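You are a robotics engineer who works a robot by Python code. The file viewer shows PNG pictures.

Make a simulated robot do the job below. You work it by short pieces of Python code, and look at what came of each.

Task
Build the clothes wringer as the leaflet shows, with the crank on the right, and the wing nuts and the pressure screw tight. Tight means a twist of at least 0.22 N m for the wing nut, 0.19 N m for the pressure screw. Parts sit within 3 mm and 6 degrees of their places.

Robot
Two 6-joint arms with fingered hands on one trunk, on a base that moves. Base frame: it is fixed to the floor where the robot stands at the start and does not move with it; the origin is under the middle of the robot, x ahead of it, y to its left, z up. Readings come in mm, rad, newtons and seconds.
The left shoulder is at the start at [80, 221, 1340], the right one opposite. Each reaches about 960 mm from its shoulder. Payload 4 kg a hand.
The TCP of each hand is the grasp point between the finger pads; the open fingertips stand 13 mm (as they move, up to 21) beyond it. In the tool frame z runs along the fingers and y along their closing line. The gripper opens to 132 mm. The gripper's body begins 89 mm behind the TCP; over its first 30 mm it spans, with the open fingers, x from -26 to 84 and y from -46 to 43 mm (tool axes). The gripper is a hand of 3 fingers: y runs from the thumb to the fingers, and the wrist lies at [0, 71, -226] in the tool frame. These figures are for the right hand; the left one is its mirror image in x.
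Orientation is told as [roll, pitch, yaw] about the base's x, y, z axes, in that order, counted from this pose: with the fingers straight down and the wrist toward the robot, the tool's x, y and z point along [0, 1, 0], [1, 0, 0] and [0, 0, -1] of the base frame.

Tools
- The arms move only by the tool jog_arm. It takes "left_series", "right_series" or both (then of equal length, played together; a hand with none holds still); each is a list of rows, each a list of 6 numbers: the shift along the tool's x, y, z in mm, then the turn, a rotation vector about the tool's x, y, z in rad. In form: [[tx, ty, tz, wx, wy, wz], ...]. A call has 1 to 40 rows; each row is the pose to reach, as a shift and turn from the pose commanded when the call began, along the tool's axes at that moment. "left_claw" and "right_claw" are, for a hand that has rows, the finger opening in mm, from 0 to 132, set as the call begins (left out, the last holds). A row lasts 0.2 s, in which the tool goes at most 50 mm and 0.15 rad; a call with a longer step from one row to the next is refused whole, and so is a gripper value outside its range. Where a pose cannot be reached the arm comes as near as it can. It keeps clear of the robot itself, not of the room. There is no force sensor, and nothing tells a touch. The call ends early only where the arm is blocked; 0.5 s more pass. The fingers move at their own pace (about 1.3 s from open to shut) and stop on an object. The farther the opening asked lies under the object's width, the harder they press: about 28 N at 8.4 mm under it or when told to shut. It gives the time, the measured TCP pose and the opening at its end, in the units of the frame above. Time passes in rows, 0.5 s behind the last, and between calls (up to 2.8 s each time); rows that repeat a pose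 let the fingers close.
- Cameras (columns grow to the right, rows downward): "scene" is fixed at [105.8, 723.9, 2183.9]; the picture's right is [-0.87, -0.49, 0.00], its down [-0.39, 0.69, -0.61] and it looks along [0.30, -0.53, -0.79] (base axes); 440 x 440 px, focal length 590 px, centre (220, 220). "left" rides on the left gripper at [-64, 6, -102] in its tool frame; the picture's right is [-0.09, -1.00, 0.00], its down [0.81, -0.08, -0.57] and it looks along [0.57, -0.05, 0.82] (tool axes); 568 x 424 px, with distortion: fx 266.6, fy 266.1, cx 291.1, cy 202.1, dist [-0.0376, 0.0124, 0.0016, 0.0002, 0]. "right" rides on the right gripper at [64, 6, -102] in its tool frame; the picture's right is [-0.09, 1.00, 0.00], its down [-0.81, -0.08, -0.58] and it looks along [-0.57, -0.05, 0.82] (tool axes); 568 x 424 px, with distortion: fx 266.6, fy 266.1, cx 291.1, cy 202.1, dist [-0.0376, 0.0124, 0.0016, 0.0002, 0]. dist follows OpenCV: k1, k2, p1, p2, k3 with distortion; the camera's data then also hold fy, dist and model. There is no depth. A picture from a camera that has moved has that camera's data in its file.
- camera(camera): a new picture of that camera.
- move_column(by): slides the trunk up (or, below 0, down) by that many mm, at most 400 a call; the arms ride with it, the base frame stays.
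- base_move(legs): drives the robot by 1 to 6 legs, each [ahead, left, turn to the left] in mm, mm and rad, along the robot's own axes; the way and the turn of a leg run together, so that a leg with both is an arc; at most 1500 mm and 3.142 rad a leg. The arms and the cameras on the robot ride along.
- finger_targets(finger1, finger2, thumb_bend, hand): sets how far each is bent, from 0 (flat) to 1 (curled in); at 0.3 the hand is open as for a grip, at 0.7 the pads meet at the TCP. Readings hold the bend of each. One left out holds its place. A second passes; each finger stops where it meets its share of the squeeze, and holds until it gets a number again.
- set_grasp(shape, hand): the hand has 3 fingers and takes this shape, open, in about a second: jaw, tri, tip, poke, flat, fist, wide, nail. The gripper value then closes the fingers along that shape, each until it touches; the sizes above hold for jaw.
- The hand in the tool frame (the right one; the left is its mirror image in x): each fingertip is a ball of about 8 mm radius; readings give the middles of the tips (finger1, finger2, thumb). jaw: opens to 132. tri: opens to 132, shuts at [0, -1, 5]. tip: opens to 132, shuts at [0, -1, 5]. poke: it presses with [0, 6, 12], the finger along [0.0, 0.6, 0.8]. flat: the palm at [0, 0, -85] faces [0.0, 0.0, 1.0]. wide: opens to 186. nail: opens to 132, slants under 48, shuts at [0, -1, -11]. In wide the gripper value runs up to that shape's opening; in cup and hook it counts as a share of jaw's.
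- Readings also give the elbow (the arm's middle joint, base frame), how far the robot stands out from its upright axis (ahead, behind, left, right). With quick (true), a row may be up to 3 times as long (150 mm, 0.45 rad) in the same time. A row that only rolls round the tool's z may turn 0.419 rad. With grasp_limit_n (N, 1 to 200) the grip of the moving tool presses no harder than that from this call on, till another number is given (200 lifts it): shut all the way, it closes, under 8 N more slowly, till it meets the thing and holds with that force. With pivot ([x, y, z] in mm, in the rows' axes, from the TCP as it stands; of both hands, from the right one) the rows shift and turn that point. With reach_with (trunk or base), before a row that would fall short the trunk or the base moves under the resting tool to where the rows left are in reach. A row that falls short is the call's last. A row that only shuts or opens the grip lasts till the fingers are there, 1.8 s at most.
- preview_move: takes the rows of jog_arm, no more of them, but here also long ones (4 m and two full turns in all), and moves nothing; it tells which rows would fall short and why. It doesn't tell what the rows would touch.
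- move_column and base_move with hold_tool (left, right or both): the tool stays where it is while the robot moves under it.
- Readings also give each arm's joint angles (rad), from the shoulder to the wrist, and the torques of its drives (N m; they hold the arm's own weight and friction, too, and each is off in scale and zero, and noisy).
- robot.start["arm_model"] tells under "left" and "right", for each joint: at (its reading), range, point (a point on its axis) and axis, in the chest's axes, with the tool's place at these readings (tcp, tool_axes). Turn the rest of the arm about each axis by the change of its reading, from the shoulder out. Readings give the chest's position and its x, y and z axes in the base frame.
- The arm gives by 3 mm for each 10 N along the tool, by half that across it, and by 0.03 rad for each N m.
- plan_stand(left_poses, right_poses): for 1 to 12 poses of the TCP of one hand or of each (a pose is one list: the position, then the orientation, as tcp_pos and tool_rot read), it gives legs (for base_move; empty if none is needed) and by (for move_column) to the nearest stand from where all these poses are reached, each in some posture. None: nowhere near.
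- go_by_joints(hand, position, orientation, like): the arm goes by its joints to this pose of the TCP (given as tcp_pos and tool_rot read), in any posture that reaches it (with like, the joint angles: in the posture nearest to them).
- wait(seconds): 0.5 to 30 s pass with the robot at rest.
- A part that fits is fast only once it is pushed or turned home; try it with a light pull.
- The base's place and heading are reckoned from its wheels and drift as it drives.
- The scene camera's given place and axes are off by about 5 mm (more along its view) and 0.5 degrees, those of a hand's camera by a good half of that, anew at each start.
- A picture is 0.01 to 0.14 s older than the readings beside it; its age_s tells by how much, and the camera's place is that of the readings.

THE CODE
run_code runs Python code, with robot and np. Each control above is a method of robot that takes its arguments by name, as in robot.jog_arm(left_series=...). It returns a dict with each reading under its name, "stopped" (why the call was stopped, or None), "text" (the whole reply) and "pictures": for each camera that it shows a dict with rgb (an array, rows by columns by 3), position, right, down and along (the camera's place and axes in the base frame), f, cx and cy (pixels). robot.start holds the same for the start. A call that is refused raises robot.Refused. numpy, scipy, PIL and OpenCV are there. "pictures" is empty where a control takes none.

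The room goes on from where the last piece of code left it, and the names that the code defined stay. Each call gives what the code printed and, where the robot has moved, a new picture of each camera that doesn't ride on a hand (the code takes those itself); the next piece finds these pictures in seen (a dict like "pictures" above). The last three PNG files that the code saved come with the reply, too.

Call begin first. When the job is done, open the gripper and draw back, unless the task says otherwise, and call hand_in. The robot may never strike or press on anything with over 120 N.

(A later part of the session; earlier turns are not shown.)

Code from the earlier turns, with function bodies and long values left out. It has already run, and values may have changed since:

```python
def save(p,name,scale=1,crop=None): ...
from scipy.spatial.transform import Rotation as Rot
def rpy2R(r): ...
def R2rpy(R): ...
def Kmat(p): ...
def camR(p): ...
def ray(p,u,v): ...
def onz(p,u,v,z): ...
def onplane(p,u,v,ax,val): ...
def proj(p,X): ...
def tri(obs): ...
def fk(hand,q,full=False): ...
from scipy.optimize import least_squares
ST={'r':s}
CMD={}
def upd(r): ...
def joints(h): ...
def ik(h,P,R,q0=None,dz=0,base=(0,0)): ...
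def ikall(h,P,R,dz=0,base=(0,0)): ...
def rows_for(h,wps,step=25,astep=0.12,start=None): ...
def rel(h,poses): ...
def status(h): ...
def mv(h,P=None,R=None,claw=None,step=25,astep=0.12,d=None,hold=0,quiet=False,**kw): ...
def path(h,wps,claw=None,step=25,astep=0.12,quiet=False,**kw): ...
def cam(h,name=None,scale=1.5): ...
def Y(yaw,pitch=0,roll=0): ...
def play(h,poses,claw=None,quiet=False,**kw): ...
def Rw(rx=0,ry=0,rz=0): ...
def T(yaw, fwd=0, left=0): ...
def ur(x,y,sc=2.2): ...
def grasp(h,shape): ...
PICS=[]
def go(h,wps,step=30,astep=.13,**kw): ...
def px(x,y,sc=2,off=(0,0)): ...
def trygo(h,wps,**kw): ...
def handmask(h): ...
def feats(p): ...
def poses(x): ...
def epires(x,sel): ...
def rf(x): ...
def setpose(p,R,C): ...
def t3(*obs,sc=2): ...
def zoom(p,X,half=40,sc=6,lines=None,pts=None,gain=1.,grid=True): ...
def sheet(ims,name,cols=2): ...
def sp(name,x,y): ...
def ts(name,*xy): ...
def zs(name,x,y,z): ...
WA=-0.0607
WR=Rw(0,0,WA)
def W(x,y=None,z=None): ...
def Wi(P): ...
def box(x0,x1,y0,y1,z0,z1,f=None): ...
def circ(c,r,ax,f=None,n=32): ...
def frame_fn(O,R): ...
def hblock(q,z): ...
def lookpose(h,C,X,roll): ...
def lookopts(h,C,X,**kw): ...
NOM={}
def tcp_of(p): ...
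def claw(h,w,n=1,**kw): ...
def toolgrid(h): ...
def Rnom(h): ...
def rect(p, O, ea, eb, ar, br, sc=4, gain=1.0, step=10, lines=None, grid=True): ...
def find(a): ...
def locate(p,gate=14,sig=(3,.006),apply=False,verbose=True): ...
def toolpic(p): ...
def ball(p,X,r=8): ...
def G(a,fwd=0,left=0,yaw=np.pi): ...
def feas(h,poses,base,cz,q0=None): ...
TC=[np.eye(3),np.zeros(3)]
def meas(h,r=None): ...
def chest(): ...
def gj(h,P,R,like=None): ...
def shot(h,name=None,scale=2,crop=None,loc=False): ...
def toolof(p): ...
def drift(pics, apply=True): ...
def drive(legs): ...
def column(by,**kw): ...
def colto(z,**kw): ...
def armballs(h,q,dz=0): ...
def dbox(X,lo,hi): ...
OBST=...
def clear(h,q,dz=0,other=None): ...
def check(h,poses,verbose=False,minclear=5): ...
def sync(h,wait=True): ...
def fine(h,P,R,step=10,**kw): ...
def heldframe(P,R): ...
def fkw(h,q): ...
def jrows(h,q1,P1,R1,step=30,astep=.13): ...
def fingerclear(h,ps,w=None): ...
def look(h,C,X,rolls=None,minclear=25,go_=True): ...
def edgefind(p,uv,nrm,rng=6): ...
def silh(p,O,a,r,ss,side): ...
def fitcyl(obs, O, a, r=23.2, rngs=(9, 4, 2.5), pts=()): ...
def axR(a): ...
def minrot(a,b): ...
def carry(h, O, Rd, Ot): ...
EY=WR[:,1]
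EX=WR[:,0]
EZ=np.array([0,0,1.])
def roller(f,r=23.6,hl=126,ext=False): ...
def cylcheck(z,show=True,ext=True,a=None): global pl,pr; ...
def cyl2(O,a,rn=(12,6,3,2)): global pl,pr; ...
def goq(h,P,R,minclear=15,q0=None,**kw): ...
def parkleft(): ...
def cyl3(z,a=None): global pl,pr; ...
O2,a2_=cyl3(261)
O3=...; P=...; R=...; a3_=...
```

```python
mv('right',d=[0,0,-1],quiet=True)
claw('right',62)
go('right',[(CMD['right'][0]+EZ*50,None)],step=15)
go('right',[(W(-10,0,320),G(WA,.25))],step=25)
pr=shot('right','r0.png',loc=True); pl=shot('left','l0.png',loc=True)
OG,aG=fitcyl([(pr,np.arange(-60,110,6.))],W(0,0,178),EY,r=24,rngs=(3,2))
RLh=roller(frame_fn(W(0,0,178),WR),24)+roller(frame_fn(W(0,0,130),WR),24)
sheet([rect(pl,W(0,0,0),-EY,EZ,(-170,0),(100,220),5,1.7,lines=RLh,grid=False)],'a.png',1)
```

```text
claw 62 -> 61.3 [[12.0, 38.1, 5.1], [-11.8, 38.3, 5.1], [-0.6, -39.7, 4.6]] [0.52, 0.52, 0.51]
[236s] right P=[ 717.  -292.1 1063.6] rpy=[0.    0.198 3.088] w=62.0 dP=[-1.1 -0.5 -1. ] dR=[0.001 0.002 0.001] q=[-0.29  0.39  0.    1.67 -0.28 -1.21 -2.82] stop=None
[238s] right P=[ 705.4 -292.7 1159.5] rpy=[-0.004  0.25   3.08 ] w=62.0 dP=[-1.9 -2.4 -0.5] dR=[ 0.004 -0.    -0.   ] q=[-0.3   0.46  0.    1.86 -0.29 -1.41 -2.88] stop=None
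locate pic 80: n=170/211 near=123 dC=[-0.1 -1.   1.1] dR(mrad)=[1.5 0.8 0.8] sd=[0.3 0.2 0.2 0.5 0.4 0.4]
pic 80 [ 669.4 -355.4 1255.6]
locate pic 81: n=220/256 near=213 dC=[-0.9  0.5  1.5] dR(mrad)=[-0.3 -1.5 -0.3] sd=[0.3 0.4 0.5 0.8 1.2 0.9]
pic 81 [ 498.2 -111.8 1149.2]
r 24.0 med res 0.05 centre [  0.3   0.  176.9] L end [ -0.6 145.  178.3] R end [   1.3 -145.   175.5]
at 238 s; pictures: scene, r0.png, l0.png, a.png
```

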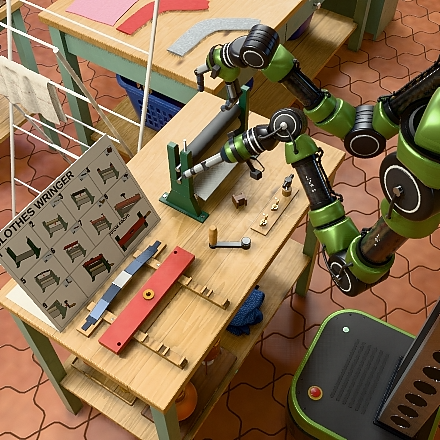

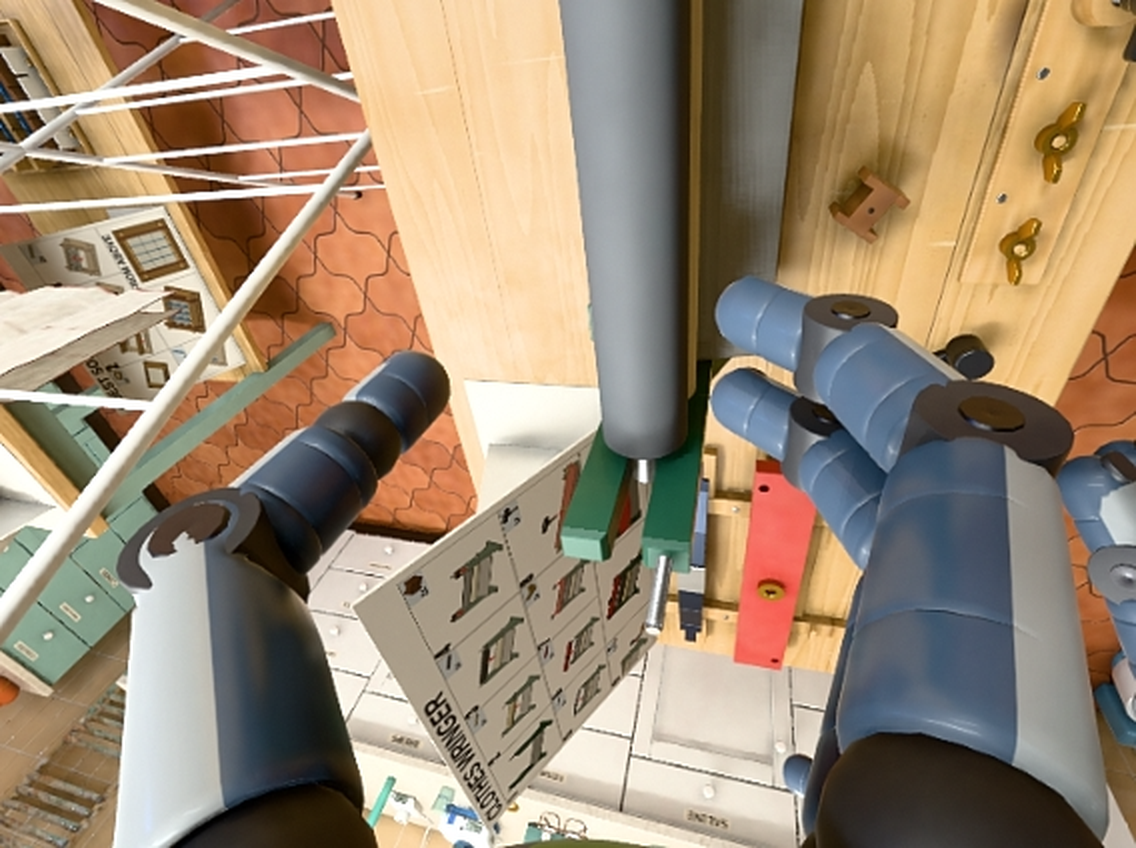

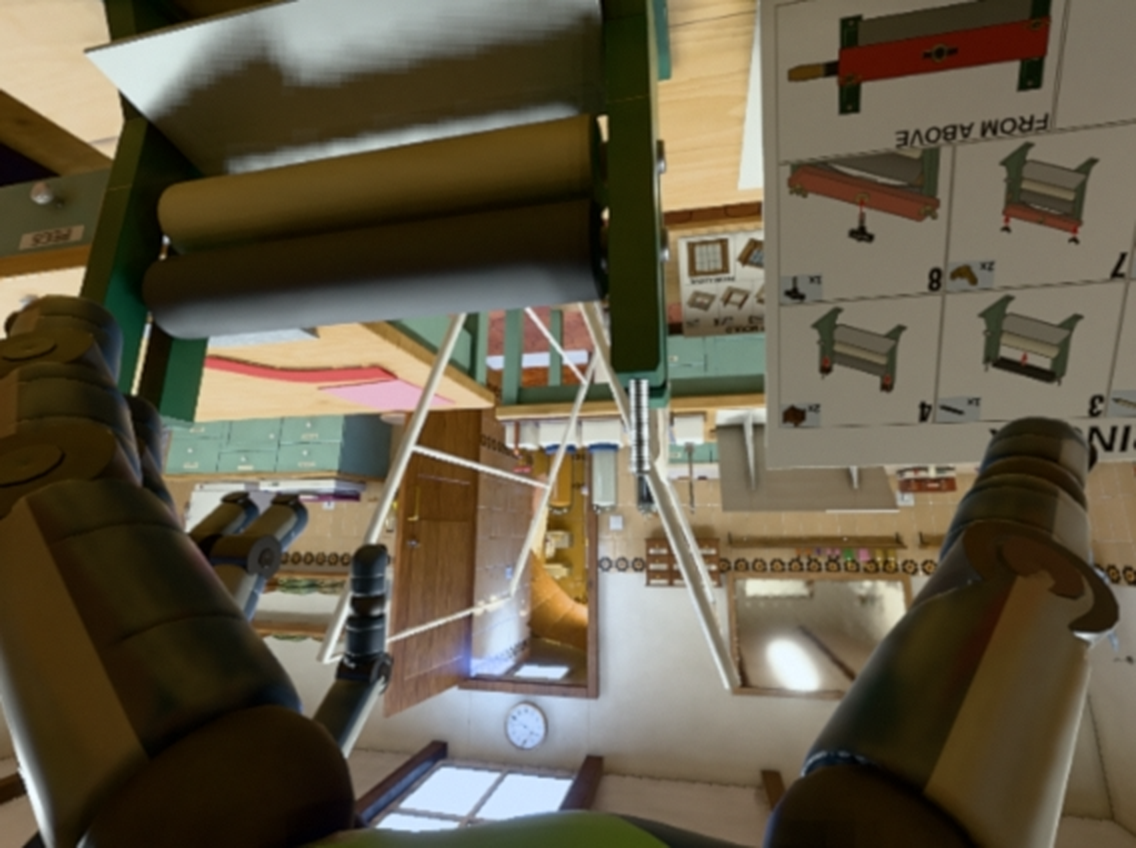

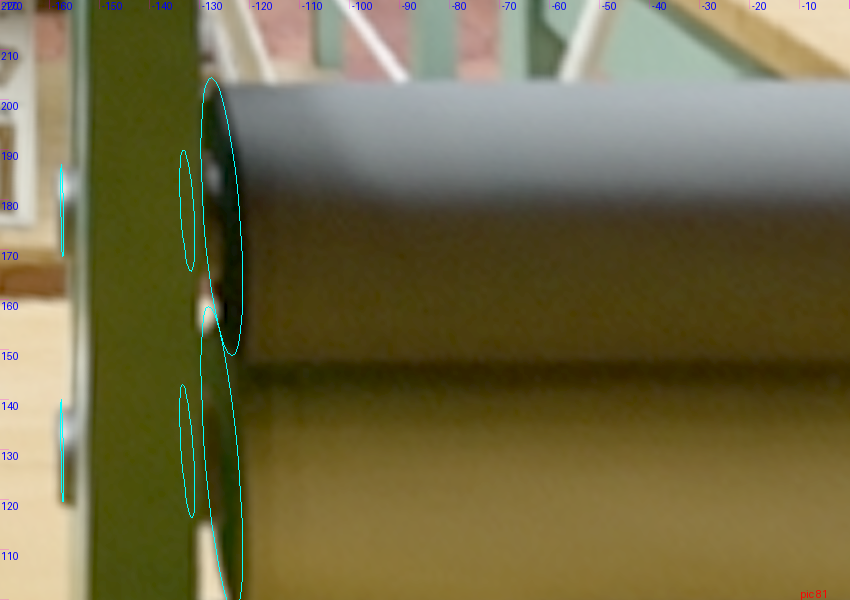

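```python
OBST['mid']=([-70,-140,0],[32,140,100]); OBST['roll']=([-25,-190,104],[25,160,202]); OBST['rack']=([-275,255,0],[0,610,40])
go('left',[(CMD['left'][0]+[-60,120,40],None)])
goq('left',[500,200,1180],T(-2.0,0.3,0))
B1=np.array([592.6,-239.2,871.6]); B2=np.array([549.3,-513.2,871.6]); y1=np.radians(54.3-180); y2=np.radians(-17.6)
qn=[0,.5,0,1.5,.6,-1.5,1.8]
for cz in(1400,1480,1540,1585):
    print(cz,feas('right',[(B2,Y(y2)),(B2+[0,0,60],Y(y2)),(B2+[0,0,60],Y(-1.6)),(W(0,-145,300),Y(WA-np.pi/2)),(W(0,-145,215),Y(WA-np.pi/2)),(B1,Y(y1)),(W(0,145,300),Y(WA-np.pi/2)),(W(0,145,215),Y(WA-np.pi/2))],(0,0),cz,[0,.5,0,1.,0,-1.5,.2]),
      feas('right',[(B2,Y(y2+np.pi)),(W(0,-145,300),Y(WA+np.pi/2)),(W(0,-145,215),Y(WA+np.pi/2))],(0,0),cz))
```

```text
[240s] left P=[ 553.8  -24.7 1156.8] rpy=[ 0.724  0.056 -1.905] w=185.2 dP=[-1.8 -2.3 -0.9] dR=[ 0.001  0.003 -0.002] q=[-0.25 -0.08  0.    2.48 -0.68 -1.58 -1.71] stop=None
[242s] left P=[ 499.1  199.2 1178.8] rpy=[ 0.274  0.119 -1.985] w=185.2 dP=[-0.9 -0.8 -1.2] dR=[-0.004  0.002 -0.002] q=[ 0.41  0.16  0.    2.46 -0.36 -1.8  -2.54] stop=None
1400 ['X', 'X', 'X', 'X', 'X', '0.52/1.7', '0.23/1.2', '0.36/1.1'] ['X', 'X', 'X']
1480 ['X', 'X', '0.06/1.6', 'X', '0.13/1.3', '0.62/1.4', '0.35/1.1', '0.51/1.0'] ['0.01/1.7', 'X', '0.08/1.3']
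1540 ['X', 'X', '0.19/1.4', '0.08/1.3', '0.24/1.2', '0.72/1.2', '0.46/1.1', '0.65/0.8'] ['0.04/1.5', '0.04/1.3', '0.20/1.1']
1585 ['0.16/0.7', 'X', '0.30/1.3', '0.16/1.2', '0.34/1.0', '0.83/1.0', '0.55/1.0', '0.61/0.6'] ['0.06/1.3', '0.12/1.2', '0.30/1.0']
at 242 s; pictures: scene
```

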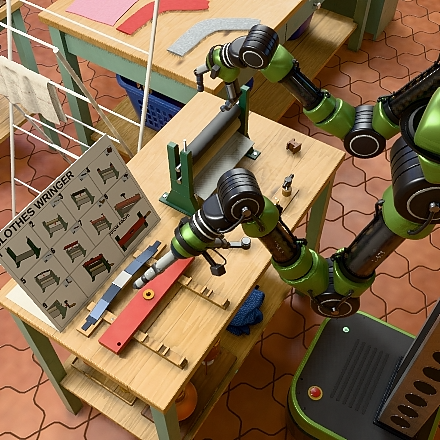

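```python
go('right',[([600,-400,1160],Y(2.5))])
colto(1583)
yb=np.radians(162.4)
go('right',[([560,-500,1100],Y(2.6)),(B2+[0,0,70],Y(yb-.08))],claw=46)
def blockL(f,h=31.5):
    o=[(15.8,16),(-15.8,16),(-15.8,11),(-8,11),(-8,-11),(-15.8,-11),(-15.8,-16),(15.8,-16),(15.8,-11),(8,-11),(8,11),(15.8,11),(15.8,16)]
    return [f([(x,y,0) for x,y in o])]+[f([(x,y,0),(x,y,-h)]) for x,y in o if abs(x)>15 and abs(y)>15]+[f([(15.8,16,-h),(-15.8,16,-h),(-15.8,-16,-h),(15.8,-16,-h),(15.8,16,-h)])]
RB=Rw(0,0,yb-np.pi/2)
pr=shot('right',loc=True)
sheet([zoom(pr,B2,50,6,blockL(frame_fn(B2,RB))),rect(pr,B2,RB[:,0],RB[:,1],(-30,30),(-30,30),10)],'a.png')
```

```text
[245s] right P=[ 596.8 -400.9 1162.4] rpy=[-0.002 -0.002  2.5  ] w=62.0 dP=[-3.2 -0.9  2.4] dR=[ 0.003  0.    -0.   ] q=[-0.16  0.39  0.    2.08 -0.51 -1.9  -2.65] stop=None
None [48.1, -206.7, 1585.7] [-838.0, 2.0]
[250s] right P=[ 550.  -516.4  940.9] rpy=[-0.001 -0.002  2.753] w=46.4 dP=[ 0.7 -3.2 -0.7] dR=[ 0.002  0.001 -0.002] q=[ 0.17 -0.04  0.    1.6  -0.18 -0.88 -2.85] stop=None
locate pic 82: n=11/27 near=11 dC=[ 0.  -0.6  0.3] dR(mrad)=[-0.8 -0.3  0.8] sd=[0.7 0.4 0.8 2.3 3.5 1.2]
pic 82 [ 519.9 -572.7 1042.6]
at 250 s; pictures: scene, a.png
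```

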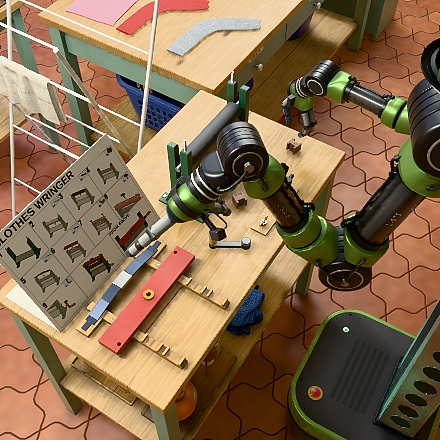

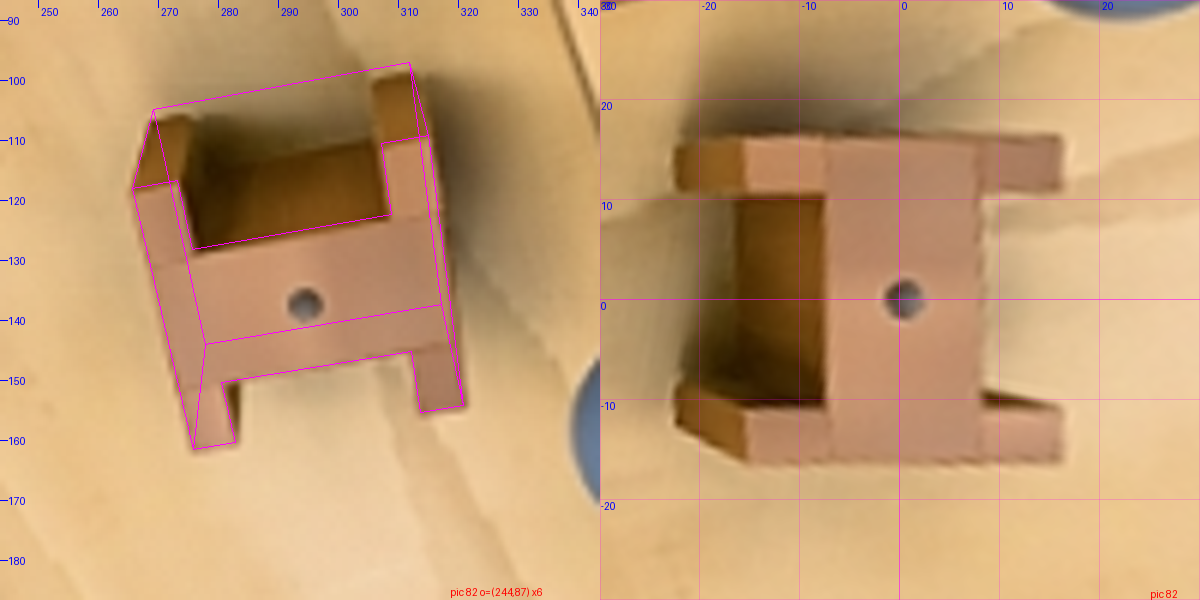

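```python
def settle(h,P,R,tol=.7,n=3,vis=False):
    for i in range(n):
        upd(robot.wait(seconds=.6)); p=cam(h); Rn_=TC[0]@camR(p); Cn_=TC[0]@p['position']+TC[1]
        tc,Rc=NOM[h]; Rp=Rn_@Rc.T; Pp=Cn_-Rp@tc; Pm,Rm=meas(h)
        Pa=(Pp+Pm)/2; Ra=Rot.from_matrix([Rp,Rm]).mean().as_matrix()
        e=np.array(P)-Pa; er=Rot.from_matrix(R@Ra.T).as_rotvec()
        if np.linalg.norm(e)<tol*1.5 and np.linalg.norm(er)<.006: break
        Pc,Rc_=CMD[h]; play(h,[(Pc+e*.5,Rot.from_rotvec(er*.5).as_matrix()@Rc_),(Pc+e*.9,Rot.from_rotvec(er*.9).as_matrix()@Rc_)],quiet=True)
    print('settle',i,e.round(1),er.round(3)); 
def down(h,dz,step=4,**kw): go(h,[(CMD[h][0]-EZ*dz,None)],step=step,**kw)
Pg=B2+RB@[.3,0,-3.6]
go('right',[(Pg+EZ*22,Y(yb))],step=10); settle('right',Pg+EZ*22,Y(yb))
down('right',22); settle('right',Pg,Y(yb))
claw('right',20)
down('right',-16); down('right',-60,15)
def blockview(p):
    q=toolpic(p); return q
pr=shot('right'); q=toolpic(pr)
# block frame in the tool: its y is the tool's y, its z is minus the tool's z
HB=(np.array([0,0,-3.6]),np.array([[-1,0,0],[0,1,0],[0,0,-1.]]).T)
sheet([zoom(q,[0,0,5],70,4,blockL(frame_fn(*HB))),rect(q,HB[0],HB[1][:,0],HB[1][:,1],(-30,30),(-28,28),10)],'a.png')
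```

```text
[252s] right P=[ 550.7 -512.9  890.4] rpy=[ 0.    -0.003  2.828] w=46.4 dP=[1.3 0.  0.4] dR=[ 0.001  0.003 -0.007] q=[ 0.18 -0.01  0.    1.42 -0.13 -0.72 -2.94] stop=None
settle 2 [-0.   0.5  0.6] [ 0.007  0.002 -0.003]
[258s] right P=[ 549.8 -513.5  869.9] rpy=[ 0.001 -0.005  2.84 ] w=46.4 dP=[0.6 0.3 0.8] dR=[-0.     0.     0.004] q=[ 0.18  0.    0.    1.34 -0.13 -0.65 -2.94] stop=None
settle 2 [0.1 0.5 0.3] [ 0.002 -0.001 -0.   ]
claw 20 -> 19.1 [[12.2, 16.9, 5.8], [-11.6, 17.1, 5.1], [-0.1, -18.7, 3.4]] [0.65, 0.65, 0.64]
[264s] right P=[ 549.  -514.3  884.5] rpy=[ 0.003 -0.003  2.835] w=20.2 dP=[-0.1 -0.8  1.2] dR=[ 0.003  0.001 -0.005] q=[ 0.18 -0.01  0.    1.4  -0.13 -0.7  -2.94] stop=None
margin 0.02 clear (92, 'roll') end q [ 0.18 -0.04  0.    1.6  -0.11 -0.87 -2.98]
[265s] right P=[ 548.2 -513.5  943.2] rpy=[ 0.003 -0.001  2.837] w=20.2 dP=[-0.9  0.  -0.1] dR=[ 0.002 -0.001 -0.003] q=[ 0.18 -0.05  0.    1.62 -0.11 -0.88 -2.98] stop=None
pic 83 [ 520.1 -571.6 1045.2]
at 265 s; pictures: scene, a.png
```

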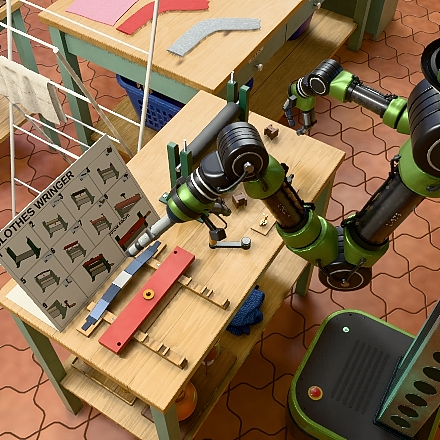

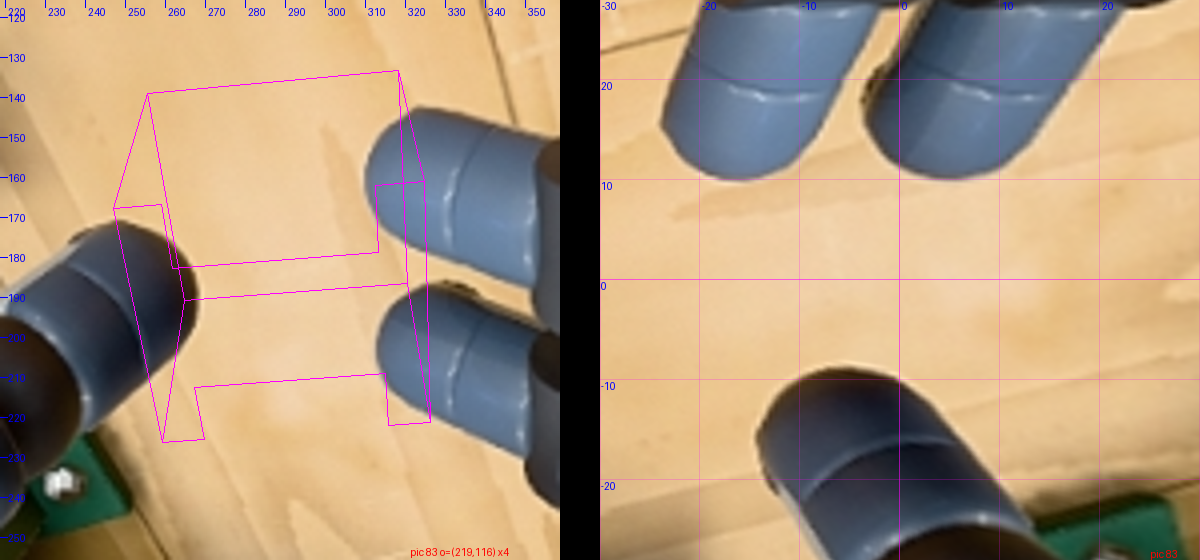

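```python
save(pr,'r1.png',2)
go('right',[([560,-500,1020],Y(2.5))],claw=100)
pa=shot('right','r0.png',loc=True)
save(seen['scene'],'a.png',8,(230,100,330,180))
```

```text
[266s] right P=[ 557.5 -500.  1020.2] rpy=[-0.003  0.006  2.493] w=99.9 dP=[-2.5  0.   0.2] dR=[-0.001 -0.007 -0.007] q=[ 0.08 -0.01  0.    1.8  -0.38 -1.19 -2.54] stop=None
locate pic 84: n=24/32 near=18 dC=[ 1.  -0.3  0.4] dR(mrad)=[-3.3 -0.   2.7] sd=[0.4 0.4 0.7 1.6 1.1 0.8]
pic 84 [ 511.9 -546.6 1121.6]
at 266 s; pictures: scene, r1.png, r0.png, a.png
```

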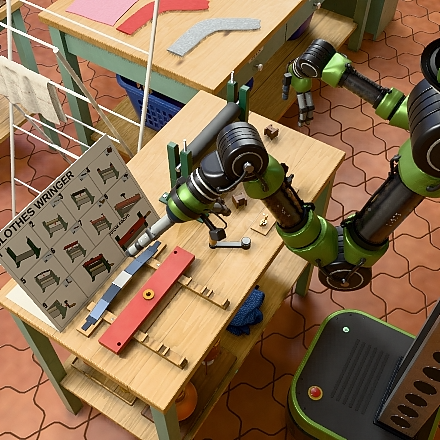

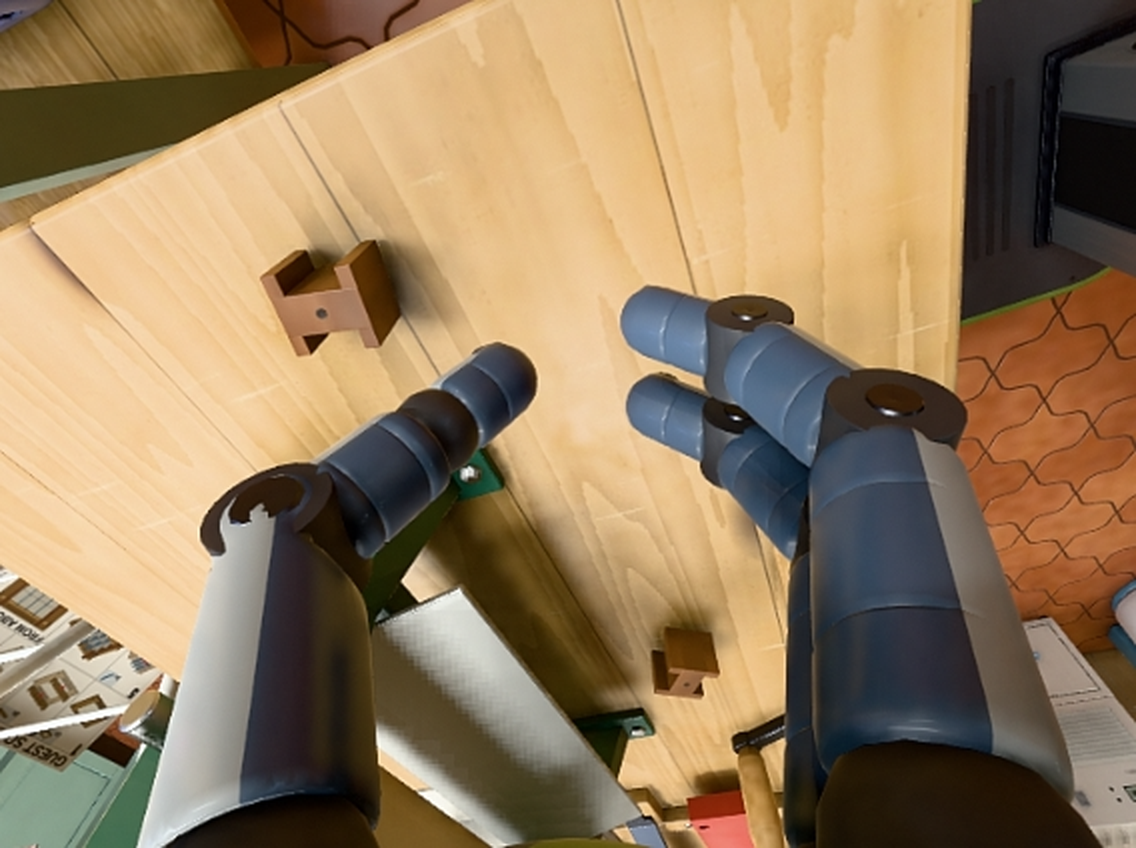

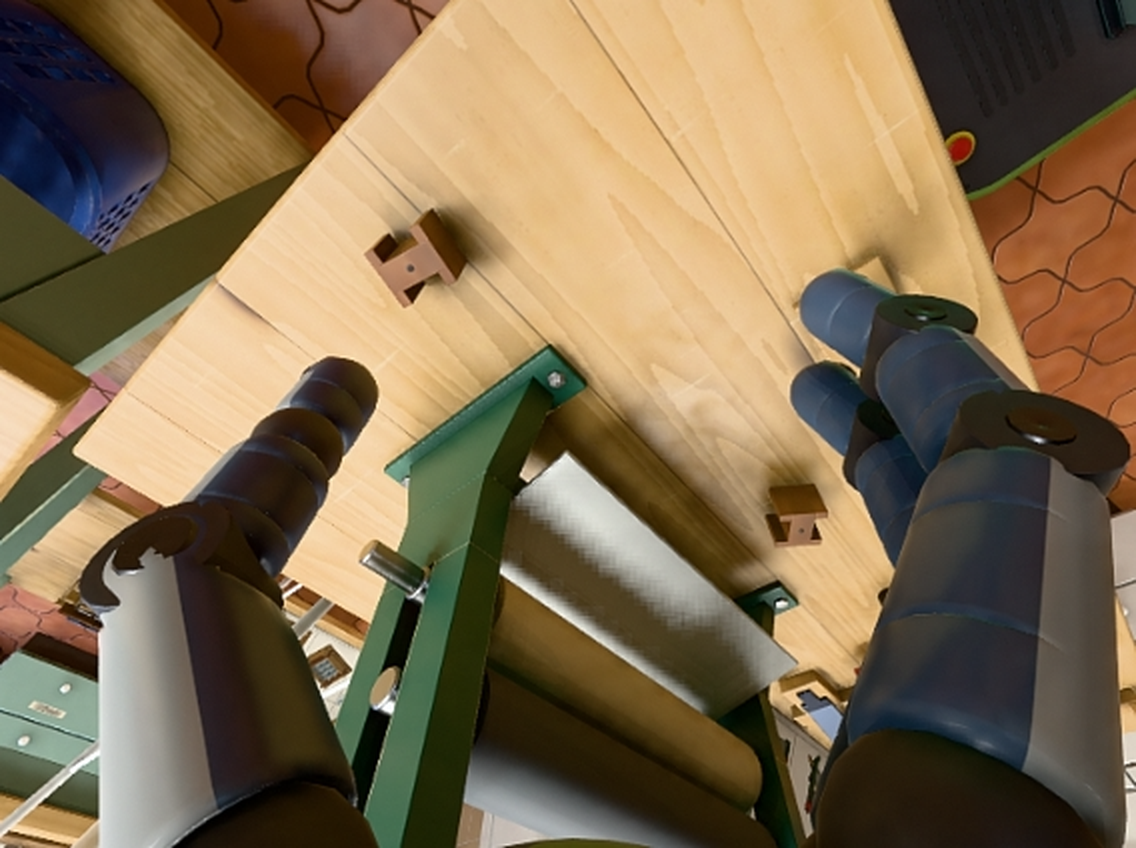

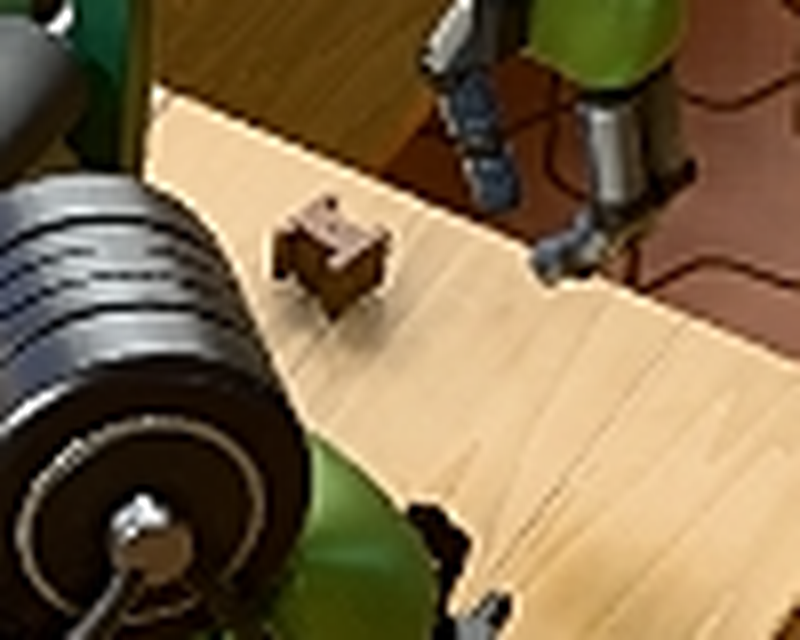

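```python
B2=t3((83,321,313),(84,410,268)); 
def fitblock(p,c,z=871.6):
    P=np.array([onz(p,*px(x,y),z) for x,y in c]); u=((P[1]-P[0])+(P[3]-P[2]))/2; v=((P[2]-P[0])+(P[3]-P[1]))/2
    print(P.mean(0).round(1),np.linalg.norm(u).round(1),np.degrees(np.arctan2(u[1],u[0])).round(1),np.linalg.norm(v).round(1),np.degrees(np.arctan2(v[1],v[0])).round(1))
fitblock(PICS[83],[(262,279),(299,356),(348,265),(378,347)])
fitblock(PICS[84],[(365,254),(404,307),(419,223),(457,279)])
sheet([rect(i,[B2[0],B2[1],871.6],[0,-1,0],[1,0,0],(-30,30),(-30,30),10) for i in(83,84)],'a.png')
```

```text
[ 638.8 -535.   871.7] [[-1.6, -0.3], [1.1, -0.1]]
[ 637.7 -534.1  871.6] 31.3 73.5 31.4 164.5
[ 638.7 -535.7  871.6] 31.2 74.2 32.7 164.6
at 266 s; pictures: a.png
```

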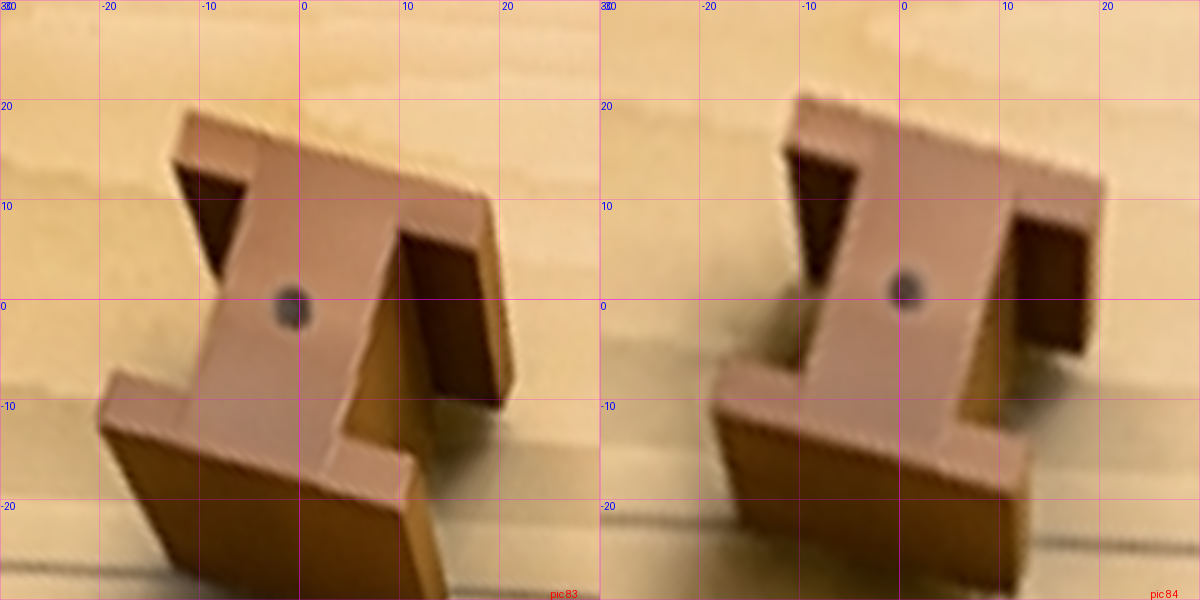

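```python
drive([[0,-70,0]])
pa=shot('right'); pb=shot('left'); drift([pa,pb])
B2=np.array([638.4,-535.,871.6]); yb=np.radians(164.3); RB=Rw(0,0,yb-np.pi/2)
go('right',[([590,-560,990],Y(2.7)),(B2+[0,0,60],Y(yb))],claw=44)
pr=shot('right',loc=True)
sheet([zoom(pr,B2,50,6,blockL(frame_fn(B2,RB))),rect(pr,B2,RB[:,0],RB[:,1],(-30,30),(-30,30),10)],'a.png')
```

```text
None [43.3, -278.0, -0.005] [583.0, 290.0, 515.0, 364.0]
pic 85 [ 511.2 -619.6 1120.7]
pic 86 [ 409.4  149.3 1366.8]
locate pic 85: n=22/51 near=10 dC=[0.2 0.2 0.9] dR(mrad)=[-1.5  1.   3.1] sd=[0.4 0.7 1.8 3.9 1.3 1.4]
locate pic 86: n=236/313 near=226 dC=[-1.2 -0.8  1. ] dR(mrad)=[-0.5 -0.3  0.7] sd=[0.6 0.5 0.5 0.6 1.2 0.6]
drift at (600,-200): [-1.019 -0.681  0.656] res [-0. -0.  0.]
[270s] right P=[ 640.  -535.8  933.2] rpy=[-0.005  0.     2.871] w=41.7 dP=[ 1.6 -0.8  1.6] dR=[ 0.005 -0.001  0.004] q=[ 0.04  0.19  0.    1.3  -0.2  -0.81 -2.83] stop=None
locate pic 87: n=1/3 near=1 dC=[2.6 0.4 1.1] dR(mrad)=[ 2.5 -4.6  1.8] sd=[1.4 1.3 1.6 5.5 5.4 5.2]
pic 87 [ 615.9 -596.5 1035.2]
at 270 s; pictures: scene, a.png
```

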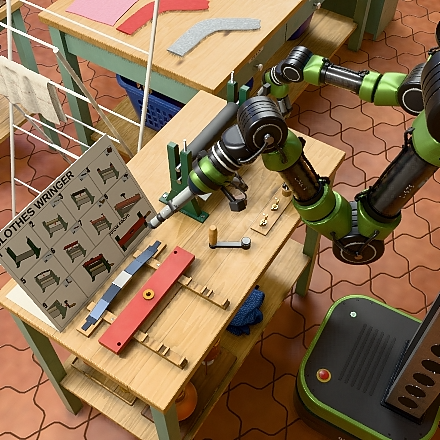

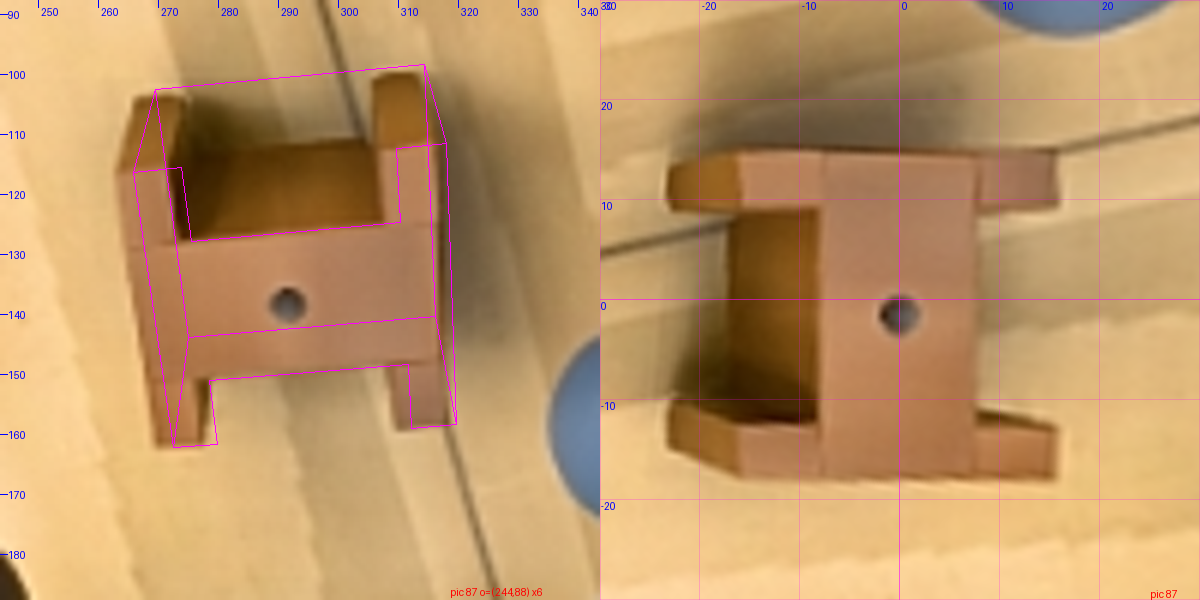

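```python
_loc=locate
def locate(p,gate=14,sig=(2,.004),apply=False,verbose=True):
    R=camR(p); C=np.array(p['position']); x,n=_loc(p,gate,sig,False,verbose)
    if apply and n>=15: setpose(p,Rot.from_rotvec(x[3:]/1000).as_matrix()@R,C+x[:3])
    return x,n
Pt,Rt=toolof(pr); Bt=B2+RB@[0,-1.6,0]; dv=Bt-Pt; print(dv)
P=CMD['right'][0]+dv*[1,1,0]; P[2]=871.6-10+4.5
go('right',[(P+EZ*25,Y(yb)),(P,Y(yb))],step=6); upd(robot.wait(seconds=.6)); status('right')
def toolview(name='a.png',extra=None):
    global pr
    pr=shot('right'); q=toolpic(pr)
    ims=[zoom(q,[0,0,5],70,4,blockL(frame_fn(*HB))),rect(q,HB[0],HB[1][:,0],HB[1][:,1],(-28,28),(-28,28),10)]
    return ims
HB=(np.array([0,0,-5.5]),np.array([[-1,0,0],[0,1,0],[0,0,-1.]]).T)
i1=toolview(); sheet(i1,'a.png')
```

```text
[ -0.832  -0.163 -62.423]
[273s] right P=[ 636.6 -533.   866.2] rpy=[-0.005  0.002  2.869] w=44.7 dP=[-0.9  2.2  0.1] dR=[ 0.004 -0.003  0.002] q=[ 0.04  0.25  0.    1.02 -0.26 -0.59 -2.74] stop=None
[274s] right P=[ 636.4 -533.   866.1] rpy=[-0.005  0.002  2.869] w=44.7 dP=[-1.1  2.2 -0. ] dR=[ 0.004 -0.003  0.002] q=[ 0.04  0.25  0.    1.01 -0.26 -0.59 -2.74] stop=None
pic 88 [ 613.5 -593.6  965.7]
at 274 s; pictures: scene, a.png
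```

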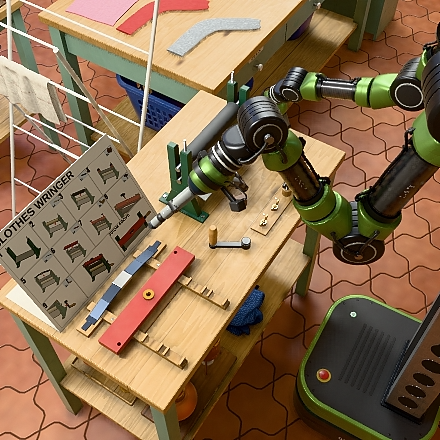

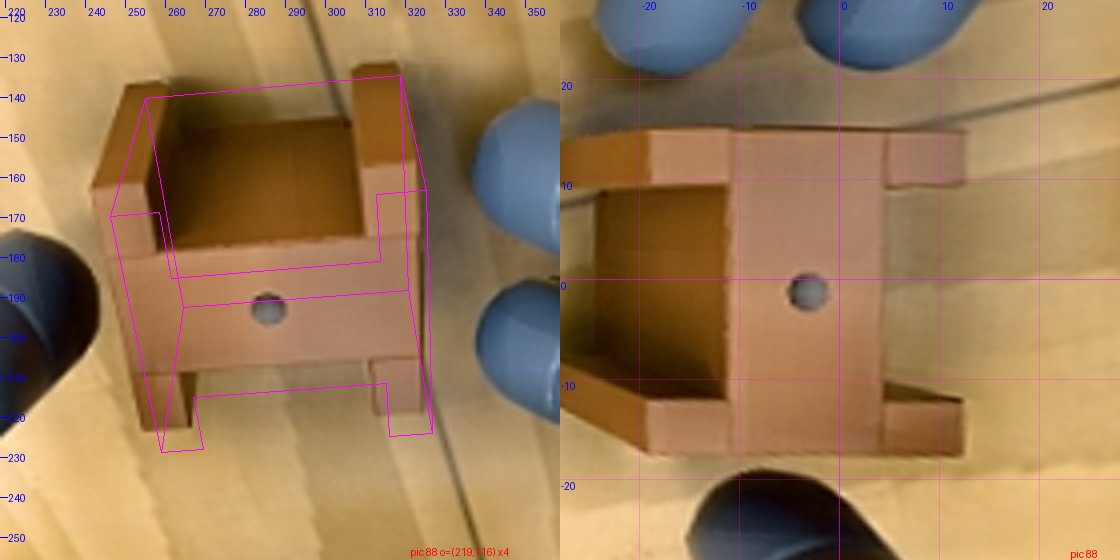

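```python
def fitsegs(obs,O,R,prior=(10,10,10,.2,.2,.2),rngs=(6,3,2),verbose=True):
    # obs: [(pic, [(A,B),...])] straight edges in the part's frame
    O=np.array(O,float); x=np.zeros(6); pr_=np.array(prior,float)
    def un(x): return O+R@x[:3],R@Rot.from_rotvec(x[3:]).as_matrix()
    for rg in rngs:
        O_,R_=un(x); D=[]
        for p,segs in obs:
            X=[];Tg=[]
            for A,B in segs:
                A=np.array(A,float);B=np.array(B,float); L=np.linalg.norm(B-A); n=max(2,min(14,int(L/1.5)))
                X+=list(A+(B-A)*np.linspace(.15,.85,n)[:,None]); Tg+=[(B-A)/L]*n
            X=np.array(X);Tg=np.array(Tg); uv=proj(p,O_+X@R_.T); tg=proj(p,O_+(X+.3*Tg)@R_.T)-uv; n=np.c_[-tg[:,1],tg[:,0]]; n/=np.linalg.norm(n,axis=1)[:,None]
            ok=(uv[:,0]>3)&(uv[:,0]<564)&(uv[:,1]>3)&(uv[:,1]<420)
            e,st=edgefind(p,uv[ok],n[ok],rg); g=st>4; D.append((p,X[ok][g],e[g],n[ok][g]))
        def f(x):
            O_,R_=un(x); return np.r_[np.concatenate([((proj(p,O_+X@R_.T)-e)*n).sum(1) for p,X,e,n in D]),x/pr_]
        o=least_squares(f,x,loss='soft_l1',f_scale=.4,x_scale=[1,1,1,.01,.01,.01]); x=o.x
    if verbose: print('fit: shift',x[:3].round(1),'turn',x[3:].round(3),'med res',np.median(np.abs(o.fun)).round(2))
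    return un(x)
bo=[(15.8,16.2),(-15.8,16.2),(-15.8,10.7),(-7.8,10.7),(-7.8,-10.7),(-15.8,-10.7),(-15.8,-16.2),(15.8,-16.2),(15.8,-10.7),(7.8,-10.7),(7.8,10.7),(15.8,10.7),(15.8,16.2)]
BSEG=[((*a,0),(*b,0)) for a,b in zip(bo,bo[1:])]+[((-15.8,y,0),(-15.8,y,-24)) for y in(-16.2,-10.7,10.7,16.2)]
def blockL(f): return [f([a,b]) for a,b in BSEG]
def blockfit(prior=(5,5,1,.01,.01,.05),show=True):
    global pr,HB
    pr=shot('right'); q=toolpic(pr); HB=fitsegs([(q,BSEG)],*HB,prior=prior)
    print('block in tool',HB[0].round(1),Rot.from_matrix(HB[1]@HB0.T).as_rotvec().round(3))
    if show: sheet([zoom(q,[0,0,5],70,4,blockL(frame_fn(*HB))),zoom(q,[0,0,5],70,4)],'a.png')
HB0=HB[1].copy(); HB=(np.array([3.1,-1.3,-5.5]),HB0)
for i in range(3):
    blockfit(); e=HB[0]*[1,1,0]
    if np.linalg.norm(e)<.8: break
    mv('right',d=CMD['right'][1]@e,step=1.5,hold=2,quiet=True); HB=(HB[0]-e,HB[1])
claw('right',0,n=1,grasp_limit_n=5); upd(robot.wait(seconds=1)); print(ST['r']['right_width'],ST['r']['right_fingertips'])
blockfit(prior=(5,5,3,.1,.1,.1))
```

```text
pic 89 [ 613.5 -593.6  965.7]
fit: shift [-0.5 -0.   0.1] turn [ 0.003  0.008 -0.012] med res 0.25
block in tool [ 3.6 -1.3 -5.6] [-0.003  0.008  0.012]
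pic 90 [ 614.1 -597.6  968. ]
fit: shift [0.1 0.2 0.3] turn [-0.001 -0.002  0.   ] med res 0.25
block in tool [-0.1  0.2 -5.9] [-0.002  0.006  0.012]
claw 0 -> 29.7 [[12.2, 23.3, 6.9], [-11.1, 23.5, 4.5], [-0.5, -22.7, 4.3]] [0.61, 0.61, 0.61]
29.4 [[11.9, 21.7, 5.5], [-11.1, 23.5, 4.5], [-0.5, -23.9, 4.3]]
pic 91 [ 614.2 -597.6  968.1]
fit: shift [-0.3 -0.1  0.5] turn [-0.008 -0.009  0.03 ] med res 0.22
block in tool [ 0.2  0.1 -6.4] [ 0.006 -0.003 -0.018]
at 277 s; pictures: scene, a.png
```

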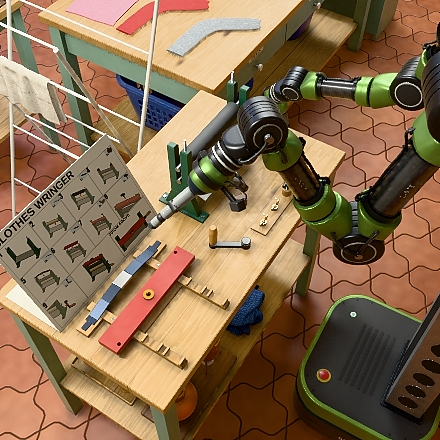

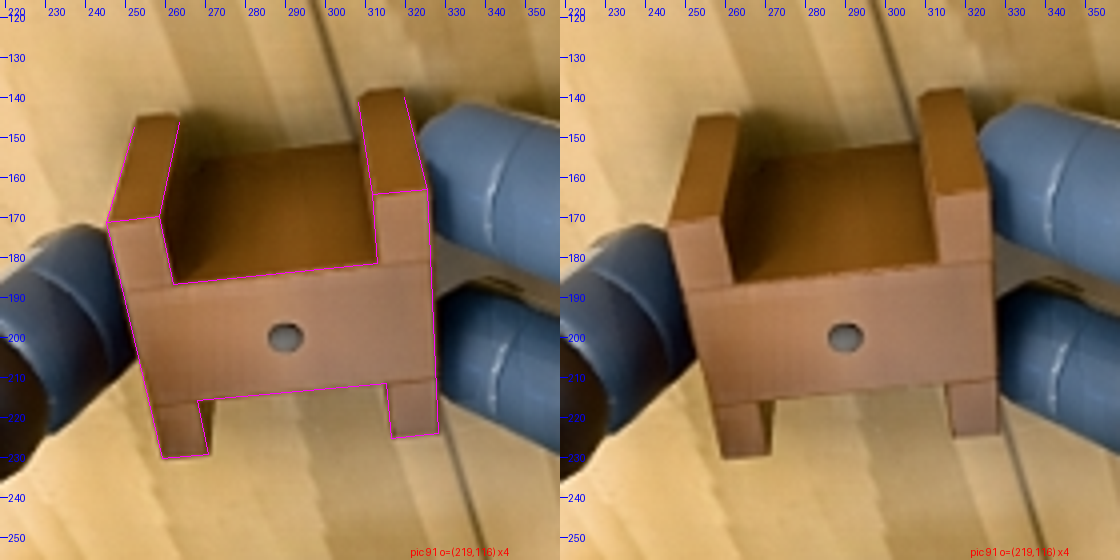

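```python
down('right',-20,5); blockfit(prior=(3,3,3,.1,.1,.1),show=False)
YR=Y(WA+np.pi/2)
go('right',[([600,-545,980],Y(2.6)),([600,-500,1135],Y(1.9)),(W(0,-145,292),YR)],step=22)
upd(robot.wait(seconds=.6))
blockfit(prior=(3,3,3,.1,.1,.1),show=False); locate(pr,apply=True)
def postL(sy):
    L=[]
    for sx in(-1,1):
        L+=[W([(sx*11,sy-7.7,250),(sx*31,sy-7.7,250),(sx*31,sy+7.7,250),(sx*11,sy+7.7,250),(sx*11,sy-7.7,250)])]
        L+=[W([(sx*x,sy+y,246),(sx*x,sy+y,200)]) for x in(8.7,31) for y in(-10,10)]
    return L
Pt,Rt=toolof(pr); OB=Pt+Rt@HB[0]; RBk=Rt@HB[1]; print(Wi(OB).round(1),Rot.from_matrix(RBk@WR.T).as_rotvec())
sheet([zoom(pr,W(0,-145,262),(70,90),4,postL(-145)+blockL(frame_fn(OB,RBk))),zoom(pr,W(0,-145,262),(70,90),4)],'a.png')
```

```text
[279s] right P=[ 638.5 -537.4  886.1] rpy=[-0.005  0.002  2.869] w=29.5 dP=[ 0.6  1.6 -0. ] dR=[ 0.004 -0.003  0.002] q=[ 0.05  0.23  0.    1.11 -0.23 -0.66 -2.79] stop=None
pic 92 [ 613.6 -598.6  986.7]
fit: shift [-0.1  0.   0. ] turn [-0.003 -0.006 -0.001] med res 0.2
block in tool [ 0.2  0.2 -6.4] [ 0.009 -0.009 -0.017]
[283s] right P=[ 710.2 -434.1 1134.3] rpy=[0.002 0.001 1.514] w=29.5 dP=[1.7 1.7 2.3] dR=[-0.001  0.002  0.004] q=[-0.23  0.67  0.    1.14 -0.72 -1.94 -1.52] stop=None
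pic 93 [ 645.8 -422.5 1235.1]
fit: shift [ 0.2  0.  -0. ] turn [-0.002 -0.001  0.006] med res 0.18
block in tool [ 0.1  0.2 -6.3] [ 0.011 -0.01  -0.023]
locate pic 93: n=10/12 near=3 dC=[ 1.2  0.4 -0.4] dR(mrad)=[-0.   0.4 -0.8] sd=[0.7 1.2 1.9 2.9 1.6 1.5]
[   1.8 -142.6  300.1] [-0.014 -0.011  0.026]
at 284 s; pictures: scene, a.png
```

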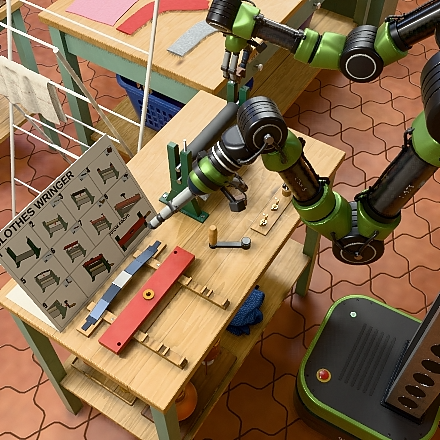

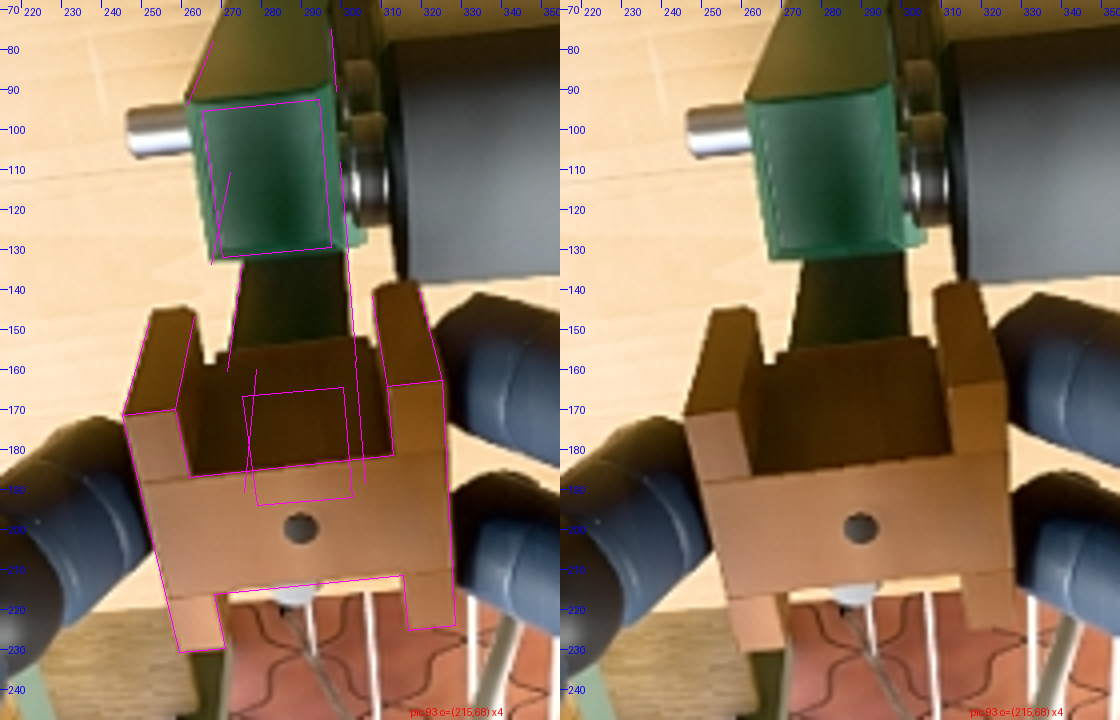

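```python
def postsegs(sx):
    return [((sx*31,-7.7,250),(sx*31,7.7,250)),((sx*8.7,-10,246),(sx*8.7,10,246)),((sx*8.7,-10,246),(sx*31,-10,246)),((sx*8.7,10,246),(sx*31,10,246))]
def blockrel(sy,sx,show=True):
    # the block's pose in the frame's own axes, from one picture
    blockfit(prior=(3,3,3,.1,.1,.1),show=False)
    O,R=fitsegs([(pr,postsegs(sx))],W(0,sy,0),WR,prior=(3,3,.5,.002,.002,.003),rngs=(4,2.5))
    Pt,Rt=toolof(pr); OB=Pt+Rt@HB[0]; RBk=Rt@HB[1]
    if RBk[:,0]@EX<0: RBk=RBk@Rw(0,0,np.pi)
    c=(OB-RBk[:,2]*20-(O+R@[0,0,250]))@WR; rv=Rot.from_matrix(RBk@WR.T).as_rotvec(); print('block mid vs slot mouth',c.round(1),rv.round(3))
    if show: sheet([zoom(pr,W(0,sy,255),(70,90),4,[frame_fn(O,R)(s_) for s_ in postsegs(sx)]+blockL(frame_fn(OB,Rt@HB[1]))),zoom(pr,W(0,sy,255),(70,90),4)],'a.png')
    return c,rv,OB-RBk[:,2]*20
for i,zt in enumerate((22,17,17,17)):
    c,rv,OBm=blockrel(-145,-1)
    if i>1 and np.abs(c[:2]).max()<.5: break
    Pt,Rt=toolof(pr); Rd=Rot.from_rotvec(-rv*(1 if i==0 else .6)).as_matrix(); P,R=CMD['right']
    P=P+WR@([0,0,zt]-c)+(Rd-np.eye(3))@(Pt-OBm)
    play('right',rows_for('right',[(P,Rd@R)],2,.01)+[(P,Rd@R)]*3,quiet=True)
```

```text
pic 94 [ 645.8 -422.5 1235.1]
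fit: shift [-0. -0.  0.] turn [0.001 0.    0.   ] med res 0.17
block in tool [ 0.1  0.2 -6.4] [ 0.01  -0.009 -0.023]
fit: shift [-0.9 -0.1  1.4] turn [ 0. -0.  0.] med res 0.34
block mid vs slot mouth [ 2.9  2.3 28.7] [-0.013 -0.011  0.027]
pic 95 [ 642.8 -422.  1227.6]
fit: shift [ 0.   0.  -0.2] turn [0.001 0.004 0.001] med res 0.25
block in tool [ 0.1  0.2 -6.2] [ 0.009 -0.006 -0.025]
fit: shift [-1.2  0.5  0. ] turn [-0. -0. -0.] med res 0.23
block mid vs slot mouth [-1.1  1.4 21.6] [ 0.001  0.002 -0.003]
pic 96 [ 643.2 -425.9 1223.5]
fit: shift [-0.2  0.   0.3] turn [ 0.008  0.005 -0.   ] med res 0.24
block in tool [ 0.2  0.2 -6.5] [ 0.001 -0.001 -0.025]
fit: shift [-1.5 -1.   3.3] turn [ 0. -0.  0.] med res 0.3
block mid vs slot mouth [-0.5 -0.7 14.4] [ 0.01   0.008 -0.003]
pic 97 [ 642.7 -423.  1226.5]
fit: shift [ 0.2 -0.  -0.3] turn [-0.009 -0.005 -0.002] med res 0.25
block in tool [ 0.1  0.2 -6.2] [ 0.01  -0.006 -0.023]
fit: shift [-1.6 -0.   3.2] turn [-0. -0. -0.] med res 0.42
block mid vs slot mouth [-0.3  0.3 17.6] [-0.01  -0.001  0.004]
at 287 s; pictures: scene, a.png
```

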